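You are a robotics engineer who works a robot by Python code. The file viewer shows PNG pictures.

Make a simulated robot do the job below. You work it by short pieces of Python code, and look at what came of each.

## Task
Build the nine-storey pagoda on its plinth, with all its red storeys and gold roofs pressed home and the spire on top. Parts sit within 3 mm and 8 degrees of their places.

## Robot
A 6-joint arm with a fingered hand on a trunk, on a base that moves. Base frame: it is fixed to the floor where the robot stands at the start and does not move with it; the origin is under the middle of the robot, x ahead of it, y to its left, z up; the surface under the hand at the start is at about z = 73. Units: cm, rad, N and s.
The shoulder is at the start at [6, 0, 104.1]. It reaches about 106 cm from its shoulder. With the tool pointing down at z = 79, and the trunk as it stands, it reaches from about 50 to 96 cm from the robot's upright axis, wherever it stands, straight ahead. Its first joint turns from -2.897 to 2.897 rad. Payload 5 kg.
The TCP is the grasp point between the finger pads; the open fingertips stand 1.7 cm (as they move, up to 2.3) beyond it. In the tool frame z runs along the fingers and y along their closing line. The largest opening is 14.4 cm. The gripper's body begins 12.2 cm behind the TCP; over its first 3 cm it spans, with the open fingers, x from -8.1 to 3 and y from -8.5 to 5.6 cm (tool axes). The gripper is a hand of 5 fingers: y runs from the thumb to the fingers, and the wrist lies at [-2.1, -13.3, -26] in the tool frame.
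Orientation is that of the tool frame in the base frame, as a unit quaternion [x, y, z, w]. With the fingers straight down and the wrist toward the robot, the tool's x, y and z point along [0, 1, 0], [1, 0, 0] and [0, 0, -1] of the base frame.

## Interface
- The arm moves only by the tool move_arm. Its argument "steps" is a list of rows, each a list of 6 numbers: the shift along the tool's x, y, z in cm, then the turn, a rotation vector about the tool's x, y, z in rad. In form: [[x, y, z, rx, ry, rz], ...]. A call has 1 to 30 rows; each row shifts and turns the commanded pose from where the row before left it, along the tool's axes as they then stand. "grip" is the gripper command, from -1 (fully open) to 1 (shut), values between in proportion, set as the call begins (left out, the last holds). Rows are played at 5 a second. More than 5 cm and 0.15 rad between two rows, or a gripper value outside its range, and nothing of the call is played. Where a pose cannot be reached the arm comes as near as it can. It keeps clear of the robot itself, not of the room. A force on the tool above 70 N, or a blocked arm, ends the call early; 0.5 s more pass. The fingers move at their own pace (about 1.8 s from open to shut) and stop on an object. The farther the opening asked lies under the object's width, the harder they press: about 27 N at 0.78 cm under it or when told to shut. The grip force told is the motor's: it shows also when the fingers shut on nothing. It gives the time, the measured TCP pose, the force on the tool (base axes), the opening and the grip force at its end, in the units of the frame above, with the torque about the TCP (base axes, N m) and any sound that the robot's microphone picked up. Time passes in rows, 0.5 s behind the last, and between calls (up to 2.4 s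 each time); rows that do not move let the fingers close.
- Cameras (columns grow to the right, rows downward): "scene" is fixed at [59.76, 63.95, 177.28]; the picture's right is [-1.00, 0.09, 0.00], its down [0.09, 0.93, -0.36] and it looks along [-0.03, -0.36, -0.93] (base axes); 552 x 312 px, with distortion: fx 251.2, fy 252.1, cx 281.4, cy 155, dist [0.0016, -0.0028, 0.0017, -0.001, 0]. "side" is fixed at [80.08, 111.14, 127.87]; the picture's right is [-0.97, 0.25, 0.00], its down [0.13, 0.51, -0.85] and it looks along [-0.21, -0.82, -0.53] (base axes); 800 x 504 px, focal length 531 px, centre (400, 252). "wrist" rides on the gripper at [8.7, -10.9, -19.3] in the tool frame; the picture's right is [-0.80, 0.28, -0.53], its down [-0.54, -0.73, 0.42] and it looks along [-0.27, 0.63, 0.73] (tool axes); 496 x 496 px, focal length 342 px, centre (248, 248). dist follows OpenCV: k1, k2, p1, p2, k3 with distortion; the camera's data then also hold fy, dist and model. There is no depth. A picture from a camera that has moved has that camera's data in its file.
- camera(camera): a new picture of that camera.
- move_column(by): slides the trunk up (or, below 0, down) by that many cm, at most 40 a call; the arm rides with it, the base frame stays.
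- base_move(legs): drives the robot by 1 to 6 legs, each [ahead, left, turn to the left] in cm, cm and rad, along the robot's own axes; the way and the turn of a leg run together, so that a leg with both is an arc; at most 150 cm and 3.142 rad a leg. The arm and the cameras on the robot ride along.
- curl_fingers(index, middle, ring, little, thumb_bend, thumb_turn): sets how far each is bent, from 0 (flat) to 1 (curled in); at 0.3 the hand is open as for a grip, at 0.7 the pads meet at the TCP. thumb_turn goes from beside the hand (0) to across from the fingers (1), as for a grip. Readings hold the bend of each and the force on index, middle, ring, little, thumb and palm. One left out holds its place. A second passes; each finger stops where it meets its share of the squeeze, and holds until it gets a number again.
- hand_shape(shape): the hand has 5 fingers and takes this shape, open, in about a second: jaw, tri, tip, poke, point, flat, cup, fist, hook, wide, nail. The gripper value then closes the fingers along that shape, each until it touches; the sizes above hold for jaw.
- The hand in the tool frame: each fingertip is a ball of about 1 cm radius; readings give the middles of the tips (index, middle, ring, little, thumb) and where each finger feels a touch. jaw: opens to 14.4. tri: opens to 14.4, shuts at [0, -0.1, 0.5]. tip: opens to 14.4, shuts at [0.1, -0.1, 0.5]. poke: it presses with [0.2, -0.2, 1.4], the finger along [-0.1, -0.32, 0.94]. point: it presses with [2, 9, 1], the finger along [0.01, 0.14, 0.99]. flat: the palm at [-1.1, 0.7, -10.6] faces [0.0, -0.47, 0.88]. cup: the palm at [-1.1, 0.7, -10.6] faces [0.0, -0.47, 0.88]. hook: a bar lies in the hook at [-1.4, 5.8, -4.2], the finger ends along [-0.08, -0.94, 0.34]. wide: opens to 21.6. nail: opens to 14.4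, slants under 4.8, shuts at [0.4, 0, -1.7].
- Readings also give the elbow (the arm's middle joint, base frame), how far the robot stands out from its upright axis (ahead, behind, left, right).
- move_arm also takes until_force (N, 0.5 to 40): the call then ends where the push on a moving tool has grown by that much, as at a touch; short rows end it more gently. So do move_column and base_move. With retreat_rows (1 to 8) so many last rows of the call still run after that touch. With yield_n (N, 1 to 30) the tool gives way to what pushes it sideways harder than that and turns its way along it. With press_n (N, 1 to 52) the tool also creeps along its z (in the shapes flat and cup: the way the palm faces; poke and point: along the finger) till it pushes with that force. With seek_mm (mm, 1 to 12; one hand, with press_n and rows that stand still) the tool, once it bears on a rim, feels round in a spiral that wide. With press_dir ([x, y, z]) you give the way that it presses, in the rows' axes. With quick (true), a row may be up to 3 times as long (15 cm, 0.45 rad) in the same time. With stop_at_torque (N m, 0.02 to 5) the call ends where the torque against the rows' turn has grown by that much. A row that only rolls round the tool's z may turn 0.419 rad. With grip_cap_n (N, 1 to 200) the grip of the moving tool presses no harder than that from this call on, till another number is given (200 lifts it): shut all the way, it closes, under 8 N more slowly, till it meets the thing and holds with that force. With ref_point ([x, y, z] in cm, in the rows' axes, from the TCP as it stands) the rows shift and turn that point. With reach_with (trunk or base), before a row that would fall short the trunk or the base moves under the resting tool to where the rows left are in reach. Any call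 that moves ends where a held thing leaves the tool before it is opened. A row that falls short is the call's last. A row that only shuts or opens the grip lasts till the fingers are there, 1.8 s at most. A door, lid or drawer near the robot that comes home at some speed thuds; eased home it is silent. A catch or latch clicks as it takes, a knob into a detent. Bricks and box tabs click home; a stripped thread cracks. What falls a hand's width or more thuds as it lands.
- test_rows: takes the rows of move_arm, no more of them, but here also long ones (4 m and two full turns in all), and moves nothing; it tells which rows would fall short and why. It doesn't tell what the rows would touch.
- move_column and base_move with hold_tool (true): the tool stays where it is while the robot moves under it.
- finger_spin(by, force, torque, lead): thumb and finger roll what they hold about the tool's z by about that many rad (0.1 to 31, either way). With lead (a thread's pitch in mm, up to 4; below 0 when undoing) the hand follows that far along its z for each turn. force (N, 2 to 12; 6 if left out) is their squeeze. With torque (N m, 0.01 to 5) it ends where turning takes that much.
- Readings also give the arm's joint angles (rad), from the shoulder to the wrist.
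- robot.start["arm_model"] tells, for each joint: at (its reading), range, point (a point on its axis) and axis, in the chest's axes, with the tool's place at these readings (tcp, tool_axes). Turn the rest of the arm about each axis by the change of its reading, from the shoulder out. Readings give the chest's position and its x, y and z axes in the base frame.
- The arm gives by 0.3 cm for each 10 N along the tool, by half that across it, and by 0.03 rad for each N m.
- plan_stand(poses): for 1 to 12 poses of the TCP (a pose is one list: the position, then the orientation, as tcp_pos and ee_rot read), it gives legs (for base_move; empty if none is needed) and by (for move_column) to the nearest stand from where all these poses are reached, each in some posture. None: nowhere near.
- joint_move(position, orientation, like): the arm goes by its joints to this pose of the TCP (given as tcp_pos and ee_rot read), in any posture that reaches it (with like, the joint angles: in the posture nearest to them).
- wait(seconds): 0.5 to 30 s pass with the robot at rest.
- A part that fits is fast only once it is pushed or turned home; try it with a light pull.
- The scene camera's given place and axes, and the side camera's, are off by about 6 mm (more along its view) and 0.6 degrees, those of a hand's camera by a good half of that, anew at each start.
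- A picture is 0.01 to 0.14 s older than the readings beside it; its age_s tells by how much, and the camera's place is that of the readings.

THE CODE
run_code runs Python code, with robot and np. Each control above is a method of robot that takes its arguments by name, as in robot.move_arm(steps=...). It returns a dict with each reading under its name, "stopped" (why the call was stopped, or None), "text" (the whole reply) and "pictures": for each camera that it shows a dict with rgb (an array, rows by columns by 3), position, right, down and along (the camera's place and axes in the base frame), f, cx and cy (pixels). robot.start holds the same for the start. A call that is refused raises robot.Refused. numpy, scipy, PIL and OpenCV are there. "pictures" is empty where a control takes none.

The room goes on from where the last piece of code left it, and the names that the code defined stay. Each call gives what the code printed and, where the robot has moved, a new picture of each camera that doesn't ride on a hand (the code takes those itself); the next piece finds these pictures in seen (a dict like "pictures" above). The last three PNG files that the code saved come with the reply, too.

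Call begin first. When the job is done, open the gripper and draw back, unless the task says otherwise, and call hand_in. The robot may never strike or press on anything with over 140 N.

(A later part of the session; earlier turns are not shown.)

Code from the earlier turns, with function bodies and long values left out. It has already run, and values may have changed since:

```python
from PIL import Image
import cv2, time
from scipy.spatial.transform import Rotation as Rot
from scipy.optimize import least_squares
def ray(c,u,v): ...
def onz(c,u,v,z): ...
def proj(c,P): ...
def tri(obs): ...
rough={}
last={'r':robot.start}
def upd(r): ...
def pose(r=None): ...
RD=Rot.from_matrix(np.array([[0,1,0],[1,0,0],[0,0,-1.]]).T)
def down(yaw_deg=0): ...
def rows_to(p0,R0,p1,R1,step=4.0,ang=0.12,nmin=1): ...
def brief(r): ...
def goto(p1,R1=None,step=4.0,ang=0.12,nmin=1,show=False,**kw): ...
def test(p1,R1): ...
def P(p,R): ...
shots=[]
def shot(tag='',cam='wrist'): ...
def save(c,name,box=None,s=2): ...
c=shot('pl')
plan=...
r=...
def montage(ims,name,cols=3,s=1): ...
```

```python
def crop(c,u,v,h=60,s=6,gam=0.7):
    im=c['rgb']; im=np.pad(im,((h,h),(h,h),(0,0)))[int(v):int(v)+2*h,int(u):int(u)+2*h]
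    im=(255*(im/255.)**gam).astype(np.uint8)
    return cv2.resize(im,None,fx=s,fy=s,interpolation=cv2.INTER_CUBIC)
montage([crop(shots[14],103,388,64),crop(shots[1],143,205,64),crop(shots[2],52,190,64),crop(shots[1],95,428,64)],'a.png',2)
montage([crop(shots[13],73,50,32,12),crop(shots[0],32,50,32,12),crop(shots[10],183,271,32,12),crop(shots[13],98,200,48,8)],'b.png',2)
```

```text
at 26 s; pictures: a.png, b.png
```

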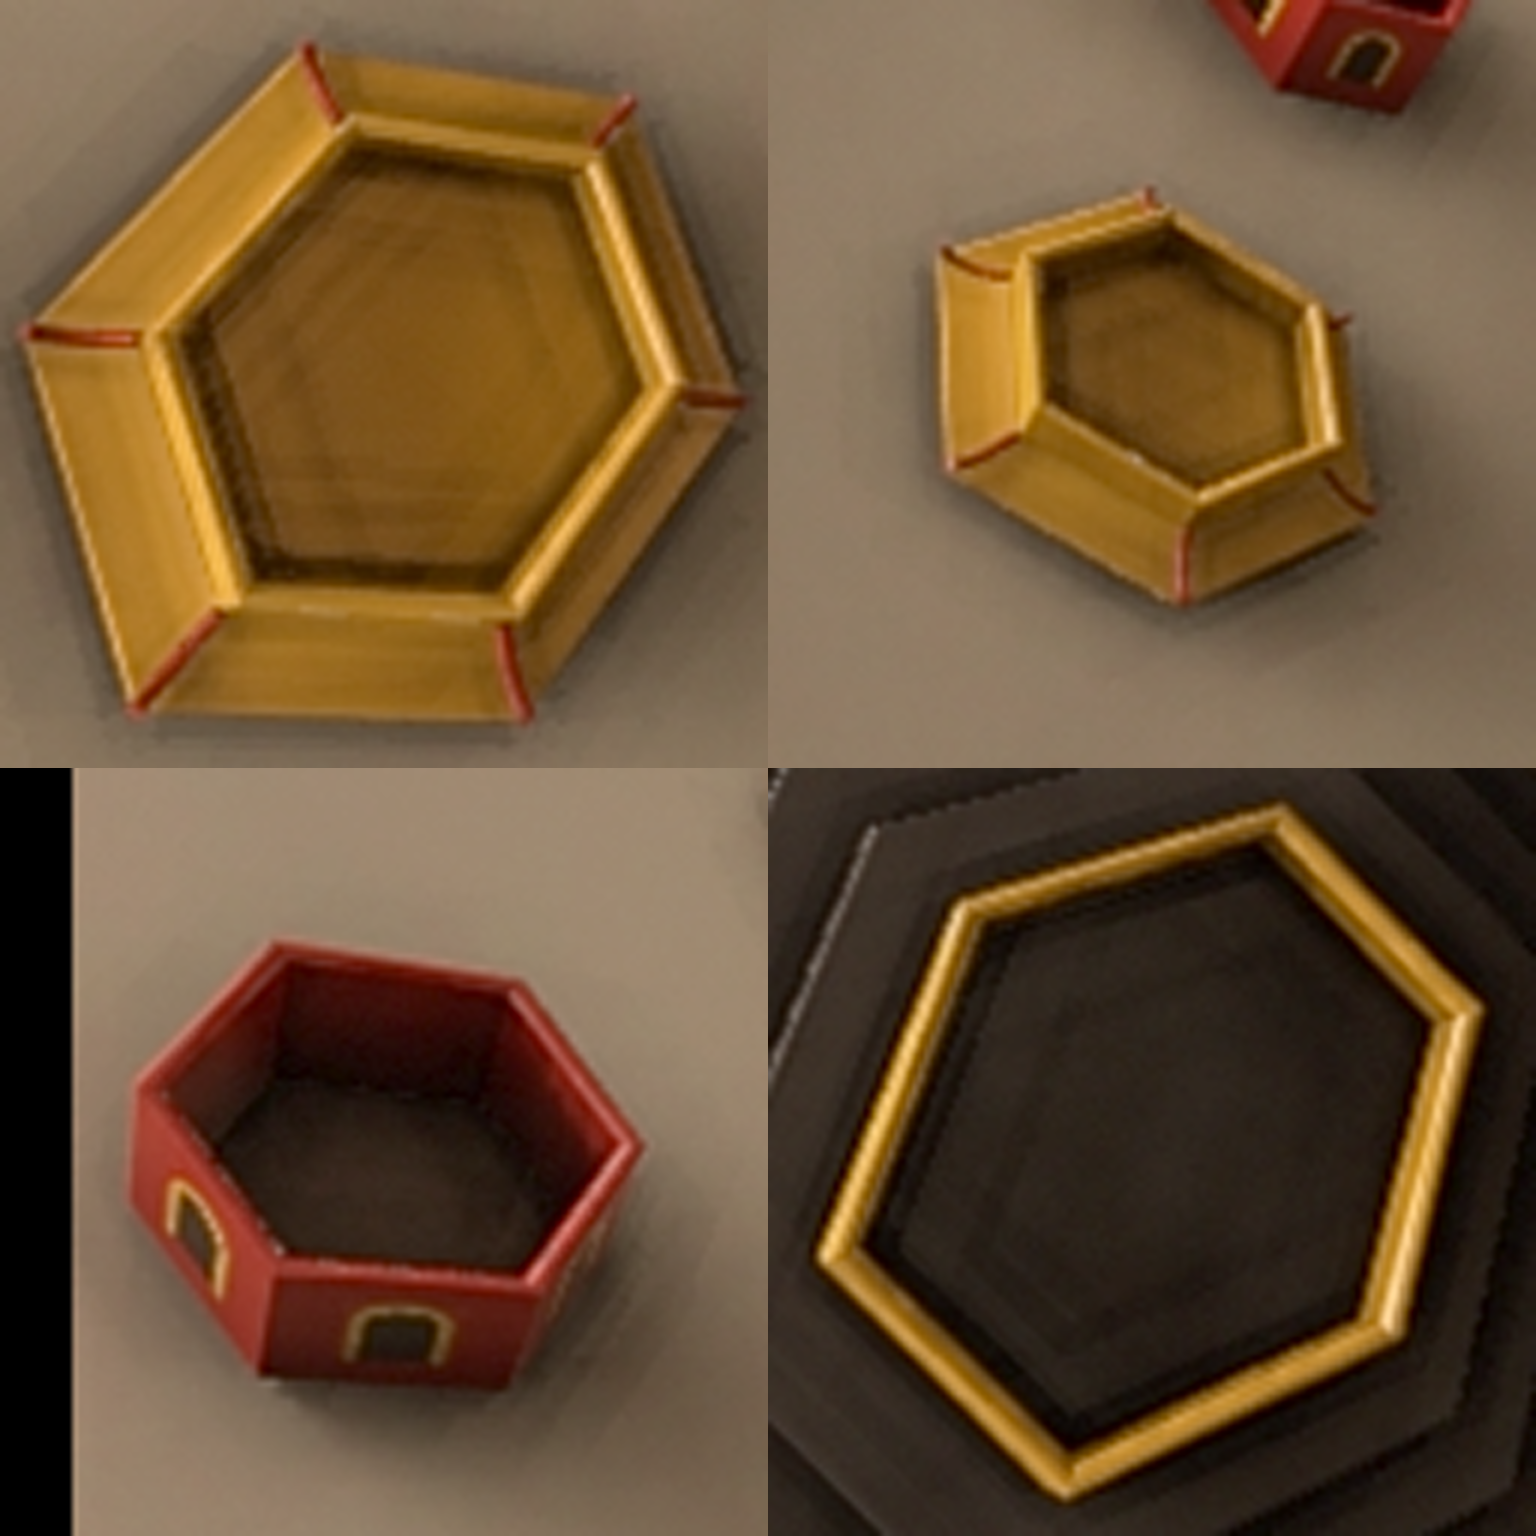

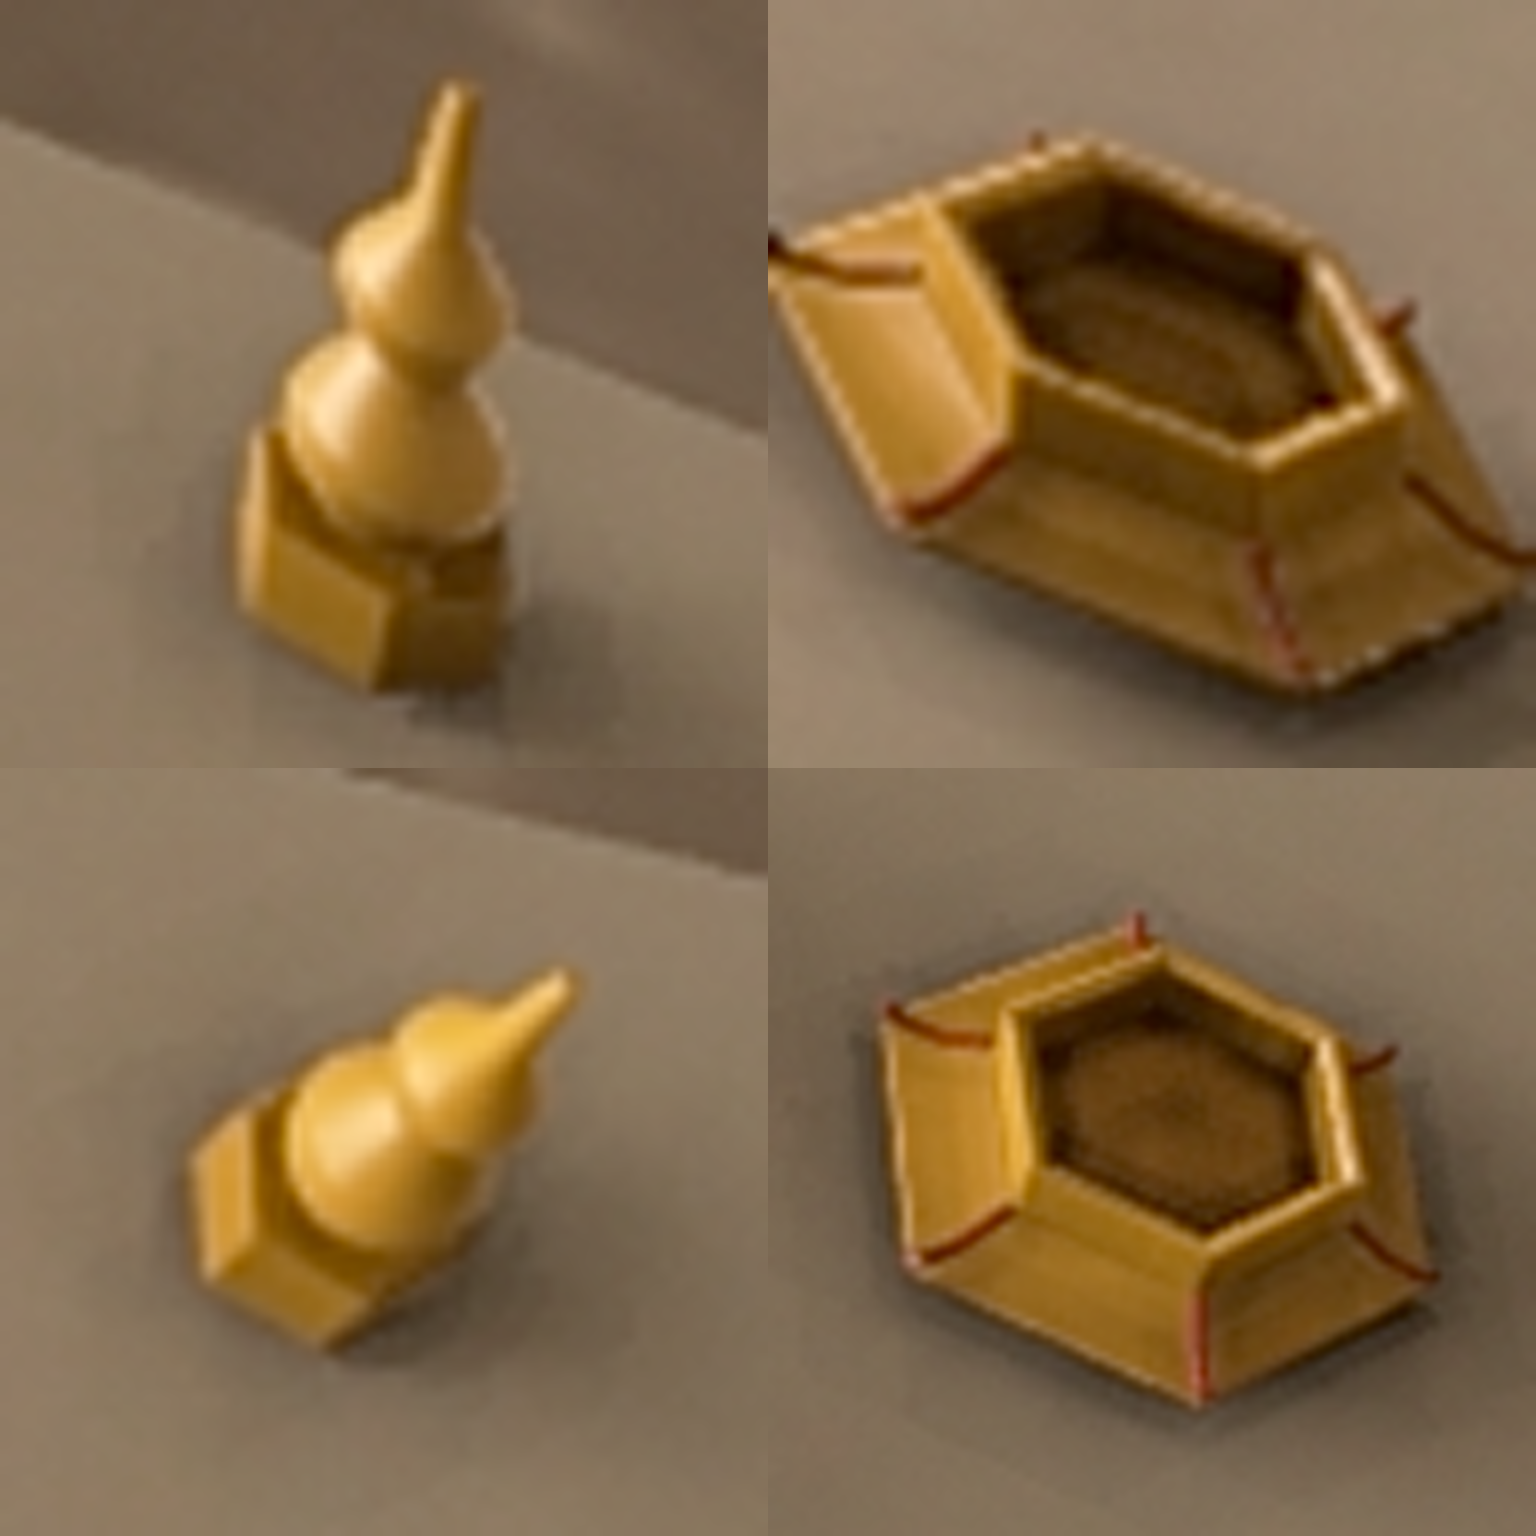

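```python
from scipy import ndimage as ndi
from scipy.spatial import ConvexHull
# nominal hand-eye from the data
Ts=[];Rs=[]
for c in shots:
    R=Rot.from_quat(c['q']); Ts.append(R.inv().apply(c['position']-c['tcp']))
    Rs.append((R.inv()*Rot.from_matrix(np.array([c['right'],c['down'],c['along']]).T)).as_quat())
HE_t0=np.mean(Ts,0); HE_R0=Rot.from_quat(Rs).mean()
print(HE_t0,np.std(Ts,0),HE_R0.as_matrix().T.round(4))
for c in shots:   # refined tool pose from the camera data (more digits)
    Rc=Rot.from_matrix(np.array([c['right'],c['down'],c['along']]).T)
    c['R']=Rc*HE_R0.inv(); c['p']=c['tcp']
# hand mask: pixels that hardly change & manual polygon
hm=np.zeros((496,496),np.uint8)
cv2.fillPoly(hm,[np.array([(243,232),(255,210),(332,164),(350,152),(385,152),(496,205),(496,490),(415,358),(300,430),(245,472),(200,486),(168,486),(165,450),(190,405),(210,400),(240,365),(254,355),(258,330),(275,292),(297,274),(290,262),(268,266),(262,252),(246,248)])],1)
hm=cv2.dilate(hm,np.ones((5,5),np.uint8))>0
for c in shots: c['mask']=hm
def chroma(c):
    if 'ch' not in c:
        im=c['rgb'].astype(float); k=1.45 if c.get('cam','wrist')=='wrist' else 1.25
        c['ch']=im[...,0]-k*im[...,2]
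    return c['ch']
blobs={k:[] for k in rough}
for i,c in enumerate(shots):
    im=c['rgb'].astype(float); m=((im[...,0]-im[...,2])/(im[...,0]+im[...,2]+10)>0.36)&~hm
    m=ndi.binary_fill_holes(ndi.binary_closing(m,iterations=1)); m=ndi.binary_opening(m,iterations=2)
    lab,n=ndi.label(m)
    for j in range(1,n+1):
        mm=lab==j
        if mm.sum()<150: continue
        dm=ndi.binary_dilation(mm,iterations=3)
        cut=(dm&hm).any() or dm[0].any() or dm[-1].any() or dm[:,0].any() or dm[:,-1].any()
        v,u=ndi.center_of_mass(mm); p=onz(c,u,v,74.5)
        k=min(rough,key=lambda k:np.linalg.norm(rough[k][:2]-p[:2]))
        if np.linalg.norm(rough[k][:2]-p[:2])<5 and not cut: blobs[k].append((i,u,v,mm))
for k,b in blobs.items():
    if len(b)>1: print(k,[x[0] for x in b],tri([(shots[i],u,v) for i,u,v,_ in b]).round(2))
    else: print(k,[x[0] for x in b])
```

```text
[  8.80378286 -10.92678453 -19.23747534] [0.09639191 0.07094764 0.07716724] [[-0.7962  0.2843 -0.534 ]
 [-0.5429 -0.7255  0.4231]
 [-0.2671  0.6268  0.732 ]]
plinth [0, 1] [52.97 45.26 76.46]
sA [2, 3] [65.37 69.6  74.45]
sB [0, 1, 5, 6, 17] [86.63 47.91 74.28]
sC [0, 4, 7, 16, 17] [87.1  34.71 74.4 ]
sD [2]
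sE [0, 17] [56.78 33.03 74.07]
sF [8, 12, 14, 15] [65.21  3.38 74.09]
sG [15]
sH [0, 1, 2, 5, 17] [85.46 56.26 74.08]
sI [13, 14, 16] [ 56.82 -13.2   73.55]
rA [0, 1, 17] [74.85 48.05 73.14]
rB [14]
rC [9, 15, 16] [75.54 17.87 73.2 ]
rD [16]
rE []
rF [2, 3, 4] [79.09 67.02 73.51]
rG [11, 12, 13, 14] [ 72.87 -11.12  73.39]
rH [7, 8, 16, 17] [75.14 31.22 73.51]
rI [10, 12, 14] [7.452e+01 5.000e-02 7.329e+01]
spire [10, 11, 12, 13, 14, 15] [91.3  -6.09 74.49]
at 26 s; pictures: none, as the robot has not moved
```

```python
for c,t,q in zip(shots,Ts,Rs):
    print(np.round(t,2),((HE_R0.inv()*Rot.from_quat(q)).as_rotvec()*1000).round(1), c['tcp'], c['position'])
r=robot.camera(camera='wrist'); print({k:v for k,v in r.items() if k!='pictures'}); print(r['pictures']['wrist']['position'])
r=robot.wait(seconds=0.5); print(r['tcp_pos'],r['ee_rot'])
r=robot.camera(camera='wrist');print(r['pictures']['wrist']['position'])
```

```text
[  8.77 -10.9  -19.3 ] [ 2.5  0.1 -1.1] [54.99 36.14 88.07] [ 44.17  45.   107.38]
[  8.92 -10.89 -19.2 ] [-1.3  0.8 -1.3] [60.04 39.77 86.2 ] [ 50.71  50.26 105.43]
[  8.69 -10.9  -19.34] [-1.7  0.8  0.2] [57.99 52.1  85.9 ] [ 47.09  60.79 105.24]
[  8.95 -10.98 -19.22] [ 0.3  1.1 -1.2] [61.93 60.08 85.88] [ 49.67  67.26 105.07]
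[  8.66 -10.86 -19.27] [ 0.  -0.4  0.2] [74.1  59.91 85.97] [ 61.01  64.22 105.32]
[  8.76 -10.98 -19.39] [ 2.  -0.8  1. ] [79.94 47.88 85.93] [ 67.56  54.49 105.33]
[  8.95 -10.93 -19.17] [0.2 3.2 1.4] [82.   37.99 86.  ] [ 71.02  46.89 105.16]
[  8.68 -10.88 -19.13] [ 1.1 -0.3 -1.4] [79.82 24.18 86.27] [ 68.87  32.9  105.34]
[  8.84 -11.05 -19.1 ] [-1.4 -3.1 -1.5] [74.21 19.96 86.26] [ 66.85  32.14 105.3 ]
[  8.91 -10.94 -19.13] [0.5 1.1 0.5] [74.12  7.89 85.95] [ 64.91  18.48 105.14]
[  8.83 -10.89 -19.34] [ 0.2 -0.4  2.5] [81.87 -5.92 87.88] [ 74.71   6.18 107.19]
[  8.72 -11.04 -19.26] [-0.2  0.9 -1.3] [ 74.08 -14.01  85.93] [ 66.54  -2.14 105.2 ]
[  8.79 -10.96 -19.3 ] [-1.8 -1.3  2. ] [64.16 -7.96 86.17] [ 54.85   2.76 105.36]
[  8.85 -11.03 -19.19] [ 1.5 -0.8  1.9] [ 57.86 -20.15  85.94] [ 51.66  -7.61 105.24]
[  8.75 -10.87 -19.26] [ 0.6 -3.5 -0.6] [54.11 -7.82 85.66] [ 47.03   4.21 104.91]
[  8.8  -10.85 -19.22] [-0.5  1.1 -2.2] [53.76  3.91 86.14] [ 44.5   14.52 105.28]
[  8.92 -10.78 -19.2 ] [-0.8  1.2  1. ] [54.12 14.23 86.  ] [ 43.42  23.18 105.23]
[  8.66 -10.96 -19.25] [-1.3  0.3 -0.1] [55.95 24.01 86.29] [ 43.68  30.57 105.58]
{'stopped': None, 'text': 'taken', 'taken': ''}
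[ 43.68  30.57 105.58]
[55.96, 24.02, 86.3] [0.644, 0.765, 0.002, -0.003]
[ 43.69  30.57 105.6 ]
at 26 s; pictures: scene, side
```

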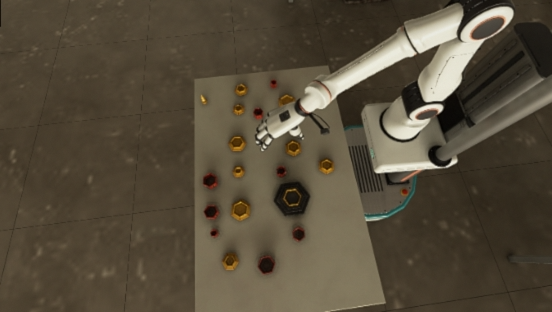

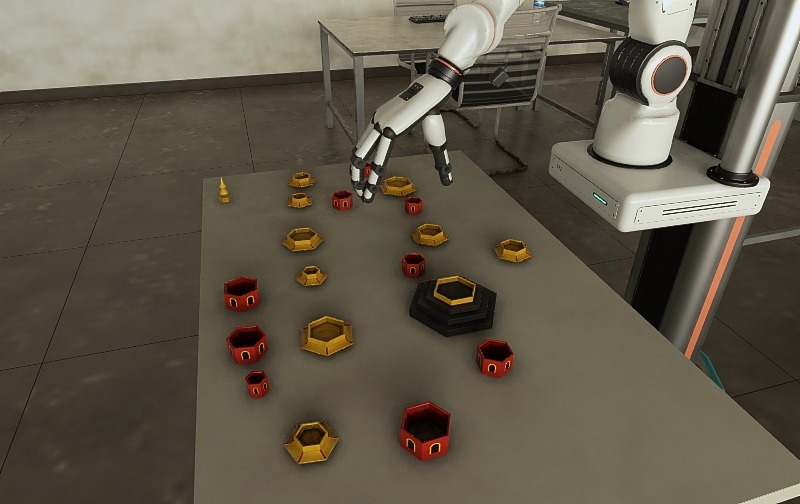

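```python
def view_pos(target,R,uv=(130,290),ztcp=86):
    d=(R*HE_R0).apply([(uv[0]-248)/341.9,(uv[1]-248)/341.9,1]); off=R.apply(HE_t0)
    zc=ztcp+off[2]; cam=np.array(target)-d*(target[2]-zc)/d[2]
    return cam-off
def shot2(tag=''):
    c=shot(tag); Rc=Rot.from_matrix(np.array([c['right'],c['down'],c['along']]).T)
    c['R']=Rc*HE_R0.inv(); c['p']=c['tcp']; c['mask']=hm if last['r']['shape']=='jaw' else None; c['tips']=np.array(last['r']['fingertips']); return c
PL=[53,45.3,76.5]
plan=[([50,22.5,74],0,(110,300),86),([50,10.5,74],-20,(130,270),86),([50,22.5,74],-50,(120,340),86),([36.5,32,74],20,(90,400),88),([36.5,32,74],-20,(90,400),90),
(PL,-60,(130,300),88),(PL,-30,(130,300),86),(PL,10,(130,300),86),(PL,45,(130,300),86),(PL,75,(130,300),86),(PL,100,(130,300),88),([52,59.5,74],70,(130,300),86),([52,59.5,74],30,(130,270),86),([65,69.5,74],50,(130,300),86),([75,48,74],60,(130,300),85),([75,48,74],-50,(130,300),85),([75,31,74],40,(130,300),84)]
n0=len(shots)
for tg,yw,uv,z in plan:
    R=down(yw); p=view_pos(tg,R,uv,z)
    t=test(p,R)
    if 'every row' not in t: print(tg,yw,p.round(1),t[:300]); continue
    r=goto(p,R,show=True); print(r['joint angles'],r['trunk travel left (down, up)'])
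    shot2('sv')
montage([c['rgb'] for c in shots[n0:]],'a.png',4,0.75)
```

```text
p=[48.66 14.28 86.03] yaw=0.4 z=[-0.001 -0.001 -1.   ] F=[0.6, -0.1, -0.5] T=[0.01, 0.02, -0.02] w=14.39 ff=0.0 stop=None
[0.257, -0.119, 0.0, 2.52, 0.909, 0.222, -1.225] [-45.0, 14.0]
[50, 10.5, 74] -20 [42.6  4.8 86. ] would fall short: row 1 (row 1: joint 3 at its end (1 is at the shoulder); short by 7.6 cm and 0.244 rad; the last pose is in reach with the trunk moved by -10.0 cm; with reach_with the robot looks for a place from which the rows are in reach)
fingertips at the last pose, as now bent (base frame): [
p=[46.62 18.22 85.89] yaw=-50.2 z=[ 0.003 -0.003 -1.   ] F=[0.5, 0.3, -0.5] T=[0.03, -0.01, -0.01] w=14.39 ff=0.1 stop=None
[-0.239, -0.089, 0.0, 2.496, -1.227, 0.805, 1.702] [-45.0, 14.0]
[36.5, 32, 74] 20 [43.8 29.5 88. ] would fall short: row 1, 2, 3, 4 (row 1: joint 3 at its end (1 is at the shoulder); short by 0.4 cm and 0.035 rad; the last pose is in reach with the trunk moved by -5.0 cm; with reach_with the robot looks for a place from which the rows are in reach)
fingertips at the last pose, as now bent (base f
[36.5, 32, 74] -20 [40.3 25.8 90. ] would fall short: row 1, 2 (row 1: joint 3 at its end (1 is at the shoulder); short by 2.3 cm and 0.105 rad; no clear posture reaches the last pose from here; it does with the base -7.1 cm ahead and 7.1 to the left; it does with the tool turned by [0.087, 0.244, 0.0] rad about the base axes; with re
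p=[46.46 44.03 87.86] yaw=-59.7 z=[ 0.002 -0.006 -1.   ] F=[0.5, -0.1, -0.7] T=[0.03, 0.0, -0.03] w=14.39 ff=0.0 stop=None
[-0.831, 0.264, 0.0, 2.004, -1.07, 1.405, 1.829] [-45.0, 14.0]
p=[48.38 40.22 86.09] yaw=-30.4 z=[-0.     0.004 -1.   ] F=[1.0, 0.4, -0.4] T=[0.06, 0.01, 0.0] w=14.39 ff=0.1 stop=None
[-0.702, 0.103, 0.0, 2.265, -1.175, 0.902, 1.688] [-45.0, 14.0]
p=[52.74 38.46 86.05] yaw=10.3 z=[-0.003  0.005 -1.   ] F=[-0.2, -0.8, 1.0] T=[0.01, -0.04, -0.01] w=14.39 ff=0.0 stop=None
[-0.393, 0.052, 0.0, 2.332, -0.827, 0.201, 0.892] [-45.0, 14.0]
p=[56.83 39.64 86.03] yaw=45.1 z=[-0.001  0.003 -1.   ] F=[0.1, 0.1, -1.0] T=[0.01, 0.03, -0.02] w=14.39 ff=0.1 stop=None
[-0.204, 0.22, 0.0, 2.119, 0.859, 0.48, -1.545] [-45.0, 14.0]
p=[58.95 42.45 85.89] yaw=74.7 z=[-0.003 -0.004 -1.   ] F=[0.1, 0.4, 0.2] T=[0.0, 0.02, 0.0] w=14.39 ff=0.1 stop=None
[-0.18, 0.419, 0.0, 1.831, 0.618, 0.925, -1.967] [-45.0, 14.0]
p=[59.68 44.09 88.07] yaw=100.2 z=[ 0.002  0.    -1.   ] F=[0.7, -0.3, 0.3] T=[-0.03, 0.0, 0.03] w=14.39 ff=0.0 stop=None
[-0.199, 0.555, 0.0, 1.562, 0.353, 1.333, -2.286] [-45.0, 14.0]
p=[57.39 54.99 86.17] yaw=69.9 z=[ 0.002 -0.    -1.   ] F=[0.5, -0.6, -0.5] T=[0.07, -0.01, 0.01] w=14.39 ff=0.1 stop=None
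[-0.422, 0.438, 0.0, 1.799, 0.691, 0.696, -1.641] [-45.0, 14.0]
p=[51.58 50.27 85.83] yaw=30.0 z=[ 0.003 -0.002 -1.   ] F=[-0.6, 0.5, 0.6] T=[0.01, -0.04, 0.0] w=14.39 ff=0.1 stop=None
[-0.564, 0.166, 0.0, 2.197, -0.227, 0.154, 0.176] [-45.0, 14.0]
p=[68.31 63.52 86.14] yaw=50.1 z=[-0.009 -0.007 -1.   ] F=[0.8, -0.2, 0.7] T=[-0.01, -0.02, 0.0] w=14.39 ff=0.1 stop=None
[-0.529, 0.712, 0.0, 1.353, 0.283, 0.592, -0.817] [-45.0, 14.0]
p=[79.81 43.02 84.88] yaw=59.9 z=[ 0.002  0.014 -1.   ] F=[0.1, -0.1, -0.4] T=[-0.04, -0.01, -0.01] w=14.39 ff=0.1 stop=None
[-0.15, 0.897, 0.0, 1.07, 0.424, 1.0, -1.543] [-45.0, 14.0]
p=[68.51 45.46 84.75] yaw=-50.3 z=[ 0.007 -0.002 -1.   ] F=[-0.6, -0.4, 0.3] T=[-0.01, 0.01, 0.01] w=14.39 ff=0.0 stop=None
[-0.588, 0.684, 0.0, 1.438, -1.107, 1.264, 1.508] [-45.0, 14.0]
p=[78.18 24.94 84.17] yaw=40.7 z=[ 0.001  0.002 -1.   ] F=[0.2, 0.0, -0.1] T=[0.01, 0.04, -0.02] w=14.39 ff=0.0 stop=None
[0.08, 0.721, 0.0, 1.393, 0.543, 0.796, -1.51] [-45.0, 14.0]
at 55 s; pictures: scene, side, a.png
```

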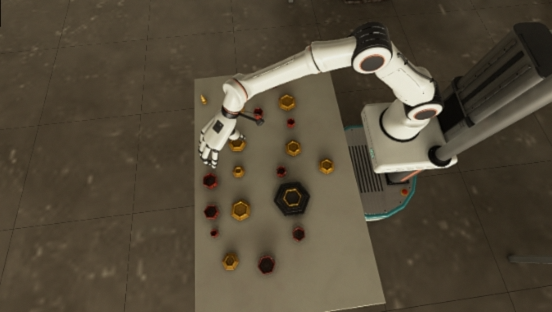

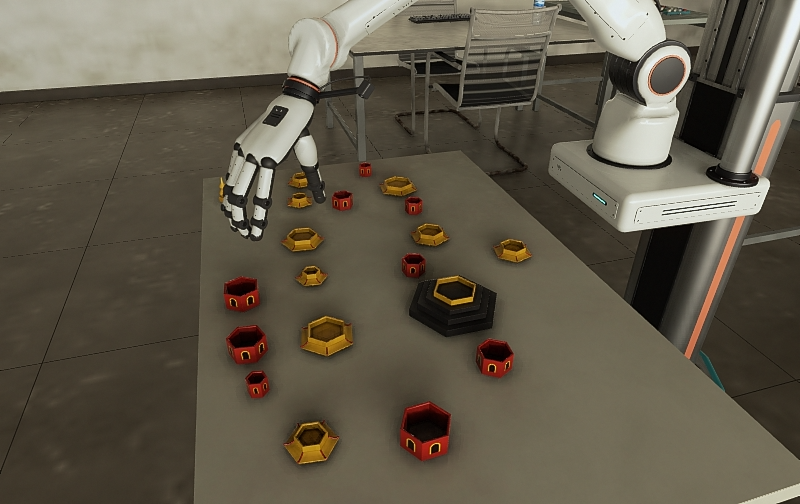

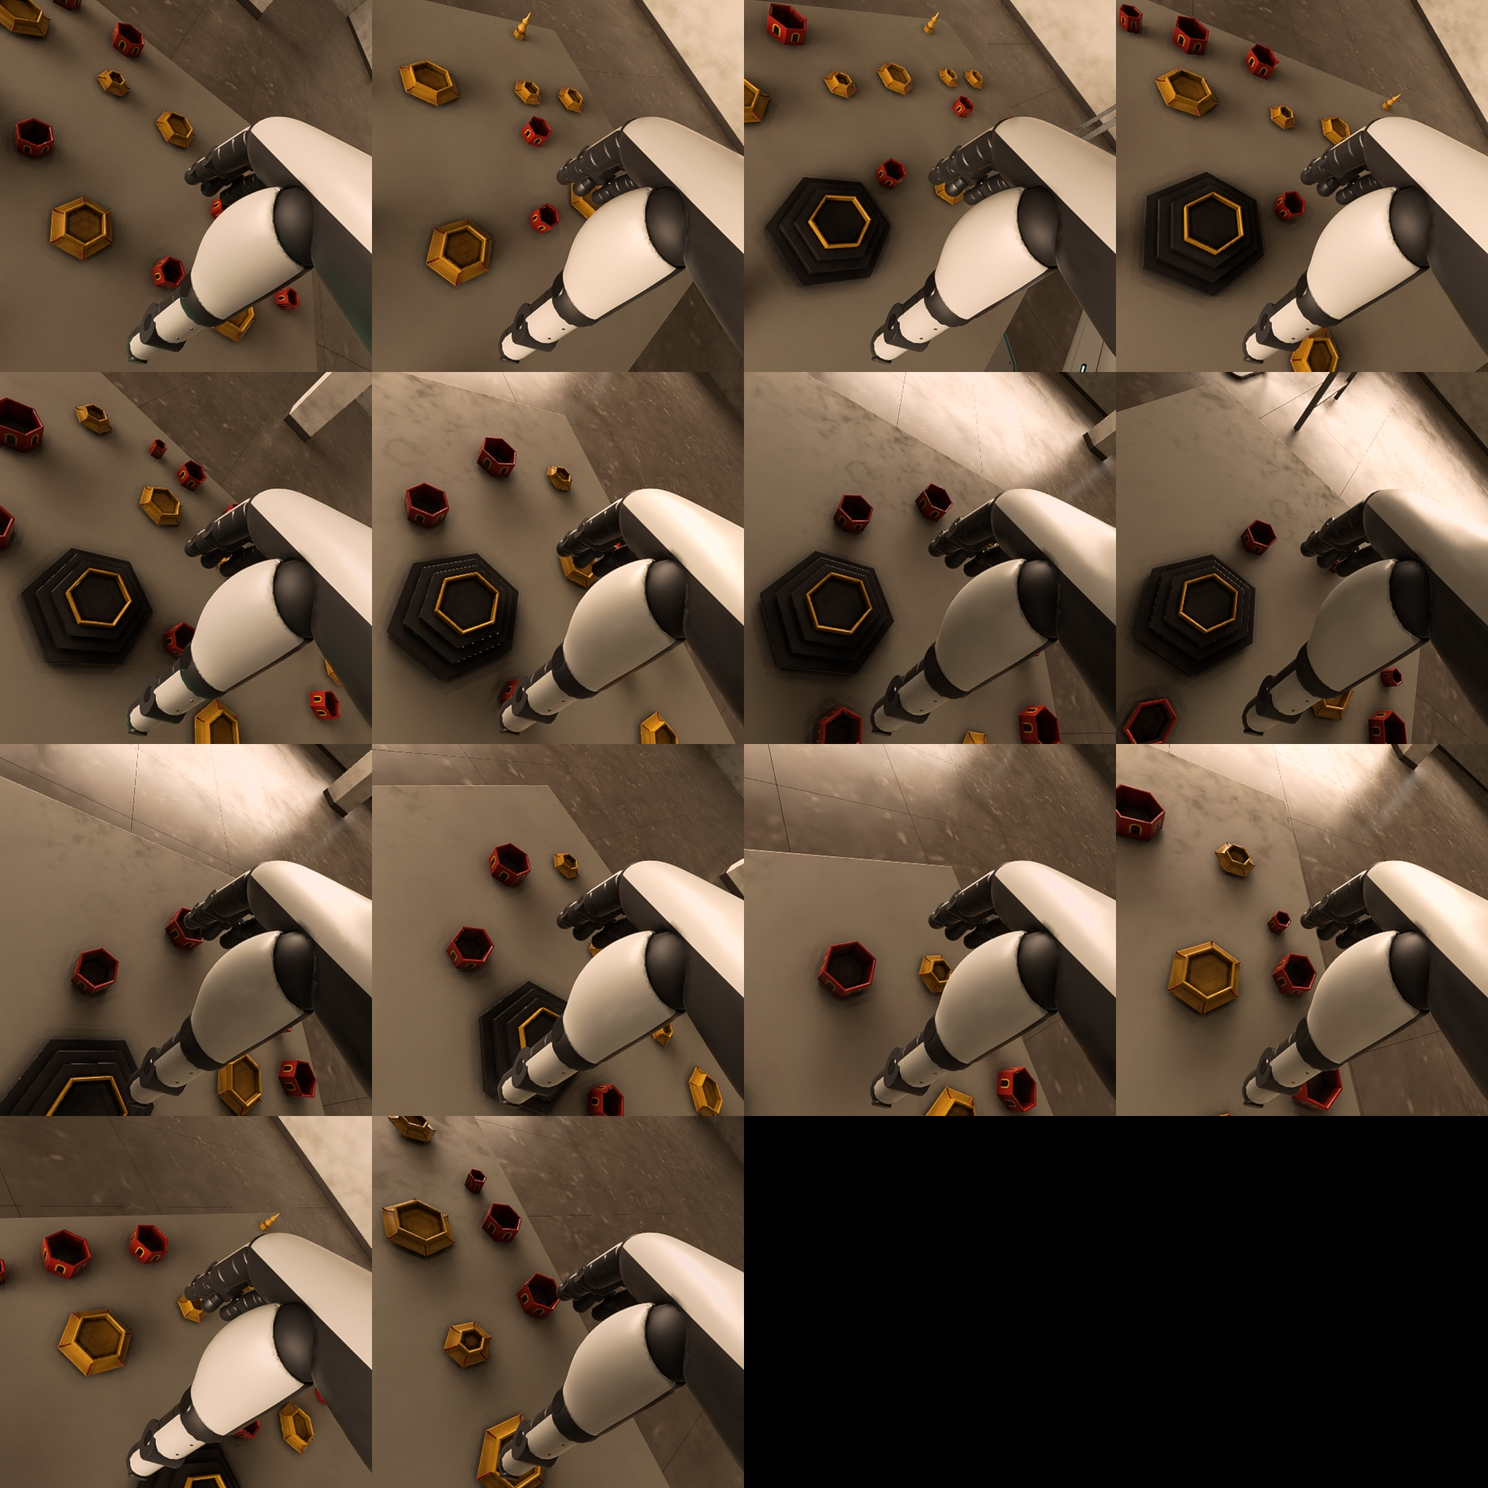

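```python
rough2={k:v+np.array([-0.4,1.9,0]) for k,v in rough.items()}
blobs={k:[] for k in rough}
for i,c in enumerate(shots):
    im=c['rgb'].astype(float); m=((im[...,0]-im[...,2])/(im[...,0]+im[...,2]+10)>0.36)&~hm
    m=ndi.binary_fill_holes(ndi.binary_closing(m,iterations=1)); m=ndi.binary_opening(m,iterations=2)
    lab,n=ndi.label(m)
    for j in range(1,n+1):
        mm=lab==j
        if mm.sum()<150: continue
        dm=ndi.binary_dilation(mm,iterations=3)
        cut=(dm&hm).any() or dm[0].any() or dm[-1].any() or dm[:,0].any() or dm[:,-1].any()
        v,u=ndi.center_of_mass(mm); p=onz(c,u,v,74)
        k=min(rough2,key=lambda k:np.linalg.norm(rough2[k][:2]-p[:2]))
        if np.linalg.norm(rough2[k][:2]-p[:2])<3.5 and not cut:
            vv,uu=np.nonzero(mm); pts_=np.c_[uu,vv].astype(float); pts_=pts_[ConvexHull(pts_).vertices]
            blobs[k].append((i,u,v,pts_))
def ring(x,y,z,af,yaw):
    # yaw = direction of a flat's normal (deg)
    a=np.radians(yaw+30+60*np.arange(6)); r=af/np.sqrt(3)
    return np.c_[x+r*np.cos(a),y+r*np.sin(a),np.full(6,z)]
def verts(q): # x,y,yaw,af0,z0,af1,z1
    return np.r_[ring(q[0],q[1],q[4],q[3],q[2]),ring(q[0],q[1],q[6],q[5],q[2])]
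dirs=np.c_[np.cos(np.linspace(0,2*np.pi,48,endpoint=False)),np.sin(np.linspace(0,2*np.pi,48,endpoint=False))]
par={}
for k,b in blobs.items():
    if k=='spire' or not b: print(k,'none');continue
    def mk(t):
        if k[0]=='s': return [t[0],t[1],t[2],t[3],t[4],t[3],t[5]]
        if k[0]=='r': return [t[0],t[1],t[2],t[3],t[4],t[3]-2.4,t[5]]
        return [t[0],t[1],t[2],t[3],t[4],t[3],t[5]]
    def res(t):
        V=verts(mk(t)); out=[]
        for i,u,v,h in b:
            e=(proj(shots[i],V)@dirs.T).max(0)-(h@dirs.T).max(0)-0.5
            out.append(e-0.85*(dirs@(2*dirs.T@e/48)))
        z0,z1={'s':(72.6,75.6),'r':(73.2,74.6),'p':(76,76.8)}[k[0]]
        return np.r_[np.concatenate(out),(t[4]-z0)*2,(t[5]-z1)*2]
    best=None
    for yw in (0,20,40):
        t0=[rough2[k][0],rough2[k][1],yw,5,73,75.5 if k[0]!='p' else 76.8]
        if k[0]=='p': t0[4]=76
        s=least_squares(res,t0,loss='soft_l1')
        if best is None or s.cost<best.cost: best=s
    par[k]=np.array(mk(best.x)); par[k][2]%=60
    print(k,len(b),par[k].round(2),np.sqrt(np.mean(best.fun**2)).round(2))
```

```text
plinth 8 [53.47 45.   32.29  6.91 75.1   6.91 76.  ] 0.56
sA 6 [65.57 69.56 35.38  5.94 72.63  5.94 75.55] 0.83
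sB 11 [86.72 47.74 24.25  5.1  72.77  5.1  75.63] 0.57
sC 9 [87.37 34.69 59.61  5.51 72.73  5.51 75.74] 0.59
sD 6 [52.09 59.4  58.21  4.69 72.44  4.69 75.24] 0.67
sE 5 [56.97 33.01 10.2   4.   72.63  4.   75.2 ] 0.59
sF 7 [65.34  3.3  37.12  4.31 72.49  4.31 75.3 ] 0.54
sG 2 [50.34  9.57 11.78  3.54 72.53  3.54 75.17] 0.59
sH 8 [85.63 56.24 19.5  -2.63 75.05 -2.63 72.62] 0.58
sI 3 [ 56.83 -13.19  51.93  -3.21  74.85  -3.21  72.35] 0.83
rA 8 [75.13 47.77 52.51  8.09 72.99  5.69 74.62] 0.82
rB 1 [51.19 -1.94 59.04  8.39 73.2   5.99 74.6 ] 0.66
rC 6 [75.92 17.7  25.41  7.72 73.02  5.32 74.6 ] 0.65
rD 3 [50.59 22.1  59.9   7.26 73.09  4.86 74.6 ] 0.61
rE none
rF 7 [79.5  66.96 23.55  5.99 72.97  3.59 74.55] 0.8
rG 6 [ 73.42 -11.54  42.78   6.57  72.65   4.17  74.37] 0.57
rH 8 [75.55 31.11 26.7   5.28 72.99  2.88 74.61] 0.63
rI 5 [74.82 -0.09 54.02  5.66 72.94  3.26 74.63] 0.62
spire none
at 55 s; pictures: none, as the robot has not moved
```

```python
for k in par:
    q=par[k]
    if q[3]<0: q[3]*=-1;q[5]*=-1
    if q[4]>q[6]: q[4],q[6]=q[6],q[4]
F=341.9
def campose(c,he=np.zeros(6),d=np.zeros(6)):
    # he: change of camera in tool frame; d: change of the tool pose (base frame), from the camera data
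    Rc=Rot.from_matrix(np.array([c['right'],c['down'],c['along']]).T)
    Rt=Rc*HE_R0.inv(); pt=c['position']-Rt.apply(HE_t0)
    Rt=Rot.from_rotvec(d[3:])*Rt; pt=pt+d[:3]
    Rc=Rt*Rot.from_rotvec(he[3:])*HE_R0; pc=pt+Rt.apply(HE_t0+he[:3])
    return pc,Rc.as_matrix()
def pj(cp,V,f=F,cx=247.5,cy=247.5):
    X=(V-cp[0])@cp[1]; return np.c_[cx+f*X[:,0]/X[:,2],cy+f*X[:,1]/X[:,2]]
def edge_search(ch,mask,pts,nrm,W,sign=-1,thr=6):
    ts=np.arange(-W-1,W+1.01,0.25); tang=np.c_[-nrm[:,1],nrm[:,0]]
    prof=0
    for o in (-1,0,1):
        Q=pts[:,None,:]+ts[None,:,None]*nrm[:,None,:]+o*tang[:,None,:]
        prof=prof+ndi.map_coordinates(ch,[Q[...,1],Q[...,0]],order=1,mode='nearest')/3
    g=sign*ndi.gaussian_filter1d(prof,2.5,axis=1,order=1)*4
    g[:,:4]=-1e9;g[:,-4:]=-1e9
    j=g.argmax(1); ii=np.arange(len(pts)); gm=g[ii,j]
    a,b=g[ii,j-1],g[ii,j+1]; ok=(gm>thr)&(a>-1e8)&(b>-1e8)
    den=a-2*gm+b; off=np.where(ok,0.5*(a-b)/np.where(den==0,1,den),0)
    t=ts[j]+0.25*off; E=pts+t[:,None]*nrm
    H,Wd=ch.shape
    ok&=(pts[:,0]>W+2)&(pts[:,0]<Wd-W-3)&(pts[:,1]>W+2)&(pts[:,1]<H-W-3)
    if mask is not None:
        for s_ in (-W,0,W):
            Q=np.clip((pts+s_*nrm).round().astype(int),0,[Wd-1,H-1]); ok&=~mask[Q[:,1],Q[:,0]]
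    return E,ok
def sil_obs(c,cp,V,W,skip_cross=False,pjf=None):
    U=(pjf or pj)(cp,V)
    H,Wd=c['rgb'].shape[:2]
    if ((V-cp[0])@cp[1])[:,2].min()<5 or U[:,0].max()<0 or U[:,0].min()>Wd or U[:,1].max()<0 or U[:,1].min()>H: return []
    h=ConvexHull(U).vertices; cen=U.mean(0); out=[]
    for a,b in zip(h,np.roll(h,-1)):
        if skip_cross and a//6!=b//6: continue
        L=np.linalg.norm(U[b]-U[a])
        if L<7: continue
        n=max(1,int((L-5)/3)); fr=(2.5+(L-5)*(np.arange(n)+.5)/n)/L
        pts=U[a]+fr[:,None]*(U[b]-U[a]); t=(U[b]-U[a])/L; nr=np.array([t[1],-t[0]])
        if nr@(U[a]-cen)<0: nr=-nr; a,b=b,a
        E,ok=edge_search(chroma(c),c.get('mask'),pts,np.tile(nr,(n,1)),W)
        out+=[(a,b,e[0],e[1]) for e in E[ok]]
    return out
def line_res(U,o):
    A=U[o[:,0].astype(int)];B=U[o[:,1].astype(int)]; t=B-A; t/=np.linalg.norm(t,axis=1)[:,None]
    return (o[:,2]-A[:,0])*t[:,1]-(o[:,3]-A[:,1])*t[:,0]
from scipy.sparse import lil_matrix
def BA(shots_,par,he,D,W,sp=0.1,sr=0.004,maxd=50):
    keys=list(par); obs=[]
    for i,c in enumerate(shots_):
        cp=campose(c,he,D[i])
        for ki,k in enumerate(keys):
            if np.linalg.norm(cp[0]-np.r_[par[k][:2],74])>maxd: continue
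            o=sil_obs(c,cp,verts(par[k]),W,skip_cross=k[0]=='r')
            if len(o)>=8: obs.append((i,ki,np.array(o)))
    nk=len(keys); ns=len(shots_)
    x0=np.r_[he,np.concatenate([par[k] for k in keys]),D.ravel(),0.]
    def res(x):
        he=x[:6];Q=x[6:6+7*nk].reshape(nk,7);D=x[6+7*nk:-1].reshape(ns,6)
        cps=[campose(c,he,D[i]) for i,c in enumerate(shots_)];Vs=[verts(q) for q in Q]
        out=[(line_res(pj(cps[i],Vs[ki]),o)-x[-1])/0.5 for i,ki,o in obs]
        pr=[]
        for ki,k in enumerate(keys):
            q=Q[ki]; pr+=[(q[3]-q[5])*(100 if k[0]!='r' else 0)+(0 if k[0]!='r' else (q[3]-q[5]-2.4)),(q[6]-q[4]-{'s':2.8,'r':1.6,'p':0.8}[k[0]])*2]
        return np.r_[np.concatenate(out),pr,(D/np.r_[[sp]*3,[sr]*3]).ravel(),he/np.r_[[.3]*3,[.006]*3],x[-1]/0.1]
    m=len(res(x0)); Sp=lil_matrix((m,len(x0)),dtype=int); r0=0
    for i,ki,o in obs:
        sl=slice(r0,r0+len(o)); Sp[sl,:6]=1;Sp[sl,6+7*ki:13+7*ki]=1;Sp[sl,6+7*nk+6*i:12+7*nk+6*i]=1;Sp[sl,-1]=1;r0+=len(o)
    ne=r0
    for ki in range(nk): Sp[r0:r0+2,6+7*ki:13+7*ki]=1;r0+=2
    for j in range(6*ns): Sp[r0+j,6+7*nk+j]=1
    r0+=6*ns
    for j in range(6): Sp[r0+j,j]=1
    Sp[-1,-1]=1
    from scipy.optimize._numdiff import approx_derivative,group_columns
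    Sp=Sp.tocsr(); grp=group_columns(Sp); x=x0
    for it in range(5):
        r=res(x); J=approx_derivative(res,x,method='2-point',abs_step=1e-5,sparsity=(Sp,grp))
        w=np.ones(m); w[:ne]=1/(1+(r[:ne]/max(1,W/2))**2)/2
        Jw=J.multiply(w[:,None]); Hs=(J.T@Jw).toarray(); x=x-np.linalg.solve(Hs+1e-4*np.eye(len(x)),Jw.T@r)
    r=res(x); sd=np.sqrt(np.diag(np.linalg.inv(Hs+1e-4*np.eye(len(x)))))
    print('n',ne,'mad px',np.median(abs(r[:ne]))*0.5,'he',x[:6].round(4),'sd',sd[:6].round(4),'bias',x[-1].round(2))
    return {k:x[6+7*ki:13+7*ki] for ki,k in enumerate(keys)},x[:6],x[6+7*nk:-1].reshape(ns,6),obs
HE=np.zeros(6);D=np.zeros((len(shots),6))
t=time.time()
for W in (7,5,3,2):
    par,HE,D,obs=BA(shots,par,HE,D,W)
print(time.time()-t)
for k in par: print(k,par[k].round(2))
print(D.std(0))
```

```text
n 5373 mad px 0.22736686840395348 he [ 0.0135  0.1217 -0.0018 -0.0031 -0.0066 -0.0019] sd [0.0408 0.0453 0.2976 0.0012 0.001  0.0011] bias -0.06
n 5331 mad px 0.1953600143364415 he [-0.0198  0.122   0.0151 -0.0039 -0.006  -0.0018] sd [0.0408 0.0448 0.2977 0.0012 0.001  0.0011] bias -0.01
n 5385 mad px 0.16759878126550304 he [-0.0332  0.1143  0.0279 -0.0043 -0.0056 -0.0017] sd [0.0409 0.0447 0.2978 0.0012 0.001  0.0011] bias -0.01
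n 5415 mad px 0.15307736398867636 he [-0.0397  0.1155  0.0353 -0.0043 -0.0055 -0.0016] sd [0.0412 0.0451 0.2979 0.0013 0.001  0.0011] bias 0.0
31.62020993232727
plinth [53.41 44.9  32.59  6.41 76.15  6.42 76.92]
sA [65.68 69.27 35.45  5.76 72.88  5.76 75.98]
sB [86.94 47.61 24.49  4.98 72.87  4.99 75.81]
sC [87.63 34.41 59.22  5.4  72.88  5.4  75.87]
sD [52.31 59.26 58.56  4.57 72.86  4.57 75.71]
sE [57.04 32.75 11.07  3.76 72.86  3.76 75.55]
sF [65.43  3.   36.96  4.19 72.75  4.19 75.51]
sG [50.46  9.35 10.63  3.39 72.8   3.39 75.42]
sH [85.7  56.   21.68  2.55 72.86  2.55 75.37]
sI [ 56.89 -13.32  50.84   2.97  72.87   2.97  75.41]
rA [75.1  47.57 52.75  7.79 73.41  5.96 74.69]
rB [51.11 -2.4  58.46  8.24 73.27  5.91 74.92]
rC [75.86 17.43 25.12  7.41 73.27  5.37 74.76]
rD [50.56 21.84 59.76  7.05 73.28  4.85 74.81]
rF [79.53 66.73 25.25  5.77 73.5   3.73 74.88]
rG [ 73.32 -11.69  42.91   6.21  73.2    3.79  74.85]
rH [75.61 30.87 26.49  5.02 73.32  2.94 74.78]
rI [74.82 -0.48 53.84  5.41 73.24  3.02 74.82]
[0.05027742 0.04978721 0.08593889 0.00226699 0.00213896 0.00205481]
at 55 s; pictures: none, as the robot has not moved
```

```python
def toolpose(c,d=np.zeros(6)):
    Rc=Rot.from_matrix(np.array([c['right'],c['down'],c['along']]).T)
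    Rt=Rc*HE_R0.inv(); pt=c['position']-Rt.apply(HE_t0)
    return pt+d[:3],Rot.from_rotvec(d[3:])*Rt
cm=[(55,36,88,0),(60,40,86,-10),(58,52,86,0),(62,60,86,10),(74,60,86,20),(80,48,86,10),(82,38,86,0),(80,24,86,0),(74,20,86,-20),(74,8,86,-10),(82,-6,88,-20),(74,-14,86,-20),(64,-8,86,-10),(58,-20,86,-25),(54,-8,86,-20),(54,4,86,-10),(54,14,86,0),(56,24,86,10)]
for i,m in enumerate(cm):
    c=shots[i]; pt,Rt=toolpose(c,D[i]); p0,R0=toolpose(c)
    print(i,'true-cmd',(pt-m[:3]).round(2),((Rt*down(m[3]).inv()).as_rotvec()*1e3).round(0),' cam-true',(-D[i][:3]).round(2),(-D[i][3:]*1e3).round(0),' tcp-true',(c['tcp']-pt).round(2),((Rot.from_quat(c['q'])*Rt.inv()).as_rotvec()*1e3).round(0))
def overlay(c,cp,rings,u=None,v=None,h=60,s=6,gam=0.7,pjf=None):
    pjf=pjf or pj
    if u is None: u,v=pjf(cp,rings[0]).mean(0)
    u=int(u);v=int(v); im=crop(c,u,v,h,s,gam).copy()
    cols=[(0,255,255),(0,255,0),(255,0,255),(255,255,255),(80,80,255),(255,255,0)]
    for j,V in enumerate(rings):
        U=(pjf(cp,V)-[u-h,v-h]+0.5)*s-0.5
        cv2.polylines(im,[(U*16).round().astype(np.int32)],True,cols[j%6],1,cv2.LINE_AA,4)
    return im
ims=[]
for i,k in [(14,'rB'),(1,'rA'),(2,'sA'),(1,'plinth')]:
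    V=verts(par[k]); ims.append(overlay(shots[i],campose(shots[i],HE,D[i]),[V[:6],V[6:]],h=64))
montage(ims,'a.png',2)
```

```text
0 true-cmd [0.01 0.11 0.14] [-4.  1. -3.]  cam-true [0.06 0.02 0.02] [ 1. -0.  2.]  tcp-true [-0.02  0.03 -0.07] [ 1.  2. -0.]
1 true-cmd [ 0.07 -0.13  0.27] [ 4. -4.  2.]  cam-true [ 0.01 -0.02 -0.09] [ 2. -1.  1.]  tcp-true [-0.03 -0.1  -0.07] [ 4. -2.  1.]
2 true-cmd [ 0.01  0.03 -0.08] [-3.  1.  2.]  cam-true [-0.02 -0.08  0.08] [ 0.  1. -1.]  tcp-true [-0.02  0.07 -0.02] [1. 0. 1.]
3 true-cmd [-0.18  0.14 -0.18] [-15.   5.  -7.]  cam-true [0.05 0.06 0.06] [ 3. -2.  2.]  tcp-true [ 0.11 -0.06  0.06] [ 5. -1.  1.]
4 true-cmd [ 0.17 -0.22  0.01] [2. 6. 5.]  cam-true [ 0.03  0.02 -0.01] [ 2. -1. -2.]  tcp-true [-0.07  0.13 -0.04] [ 2. -1. -2.]
5 true-cmd [-0.07 -0.15 -0.04] [ 7. -2.  1.]  cam-true [-0.01  0.02  0.12] [ 1. -2. -1.]  tcp-true [ 0.01  0.03 -0.03] [-1. -1. -1.]
6 true-cmd [ 0.02  0.12 -0.  ] [ 4. -5. -0.]  cam-true [ 0.01 -0.03 -0.03] [-2. -0. -2.]  tcp-true [-0.02 -0.13  0.  ] [-1.  2.  0.]
7 true-cmd [-0.07  0.14  0.25] [-3. -6. -1.]  cam-true [-0.04 -0.07 -0.09] [1. 2. 2.]  tcp-true [-0.11  0.04  0.02] [ 2.  2. -0.]
8 true-cmd [0.1  0.01 0.09] [-2. -3. -2.]  cam-true [-0.02  0.07 -0.01] [-0.  5.  3.]  tcp-true [ 0.11 -0.05  0.17] [-2.  2.  1.]
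9 true-cmd [ 0.07 -0.02 -0.36] [ 3.  4. -1.]  cam-true [0.07 0.01 0.22] [-0. -2.  3.]  tcp-true [ 0.05 -0.09  0.31] [ 0. -1.  4.]
10 true-cmd [-0.09  0.06 -0.09] [-3.  0. -1.]  cam-true [0.01 0.05 0.06] [ 1.  0. -1.]  tcp-true [-0.04  0.02 -0.03] [-1.  2.  1.]
11 true-cmd [ 0.01  0.03 -0.07] [  6. -10.   1.]  cam-true [-0.07 -0.1   0.04] [-2.  2. -1.]  tcp-true [ 0.07 -0.04  0.  ] [-0.  1. -2.]
12 true-cmd [0.11 0.04 0.2 ] [-10.  -4.   1.]  cam-true [-0.03  0.01  0.  ] [ 3.  4. -3.]  tcp-true [ 0.05 -0.   -0.03] [ 1.  2. -1.]
13 true-cmd [-0.16  0.   -0.18] [ 8.  3. -0.]  cam-true [-0.03 -0.04  0.07] [ 0. -1.  2.]  tcp-true [ 0.02 -0.15  0.12] [-1.  1.  2.]
14 true-cmd [ 0.05  0.13 -0.36] [-2.  6. -3.]  cam-true [0.12 0.05 0.  ] [ 1. -0.  1.]  tcp-true [0.06 0.05 0.02] [-1. -1. -1.]
15 true-cmd [-0.15 -0.09  0.11] [-9. -6.  3.]  cam-true [-0.02 -0.05  0.03] [2. 3. 1.]  tcp-true [-0.09  0.    0.03] [ 4.  2. -0.]
16 true-cmd [0.22 0.29 0.04] [-5.  5. -3.]  cam-true [ 0.04  0.03 -0.07] [ 5. -2. -2.]  tcp-true [-0.1  -0.06 -0.04] [ 5. -2. -0.]
17 true-cmd [-0.05 -0.19  0.2 ] [ 5.  2. -3.]  cam-true [-0.03  0.04  0.09] [-0. -1. -1.]  tcp-true [-0.    0.2   0.09] [ 0. -2. -1.]
at 55 s; pictures: a.png
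```

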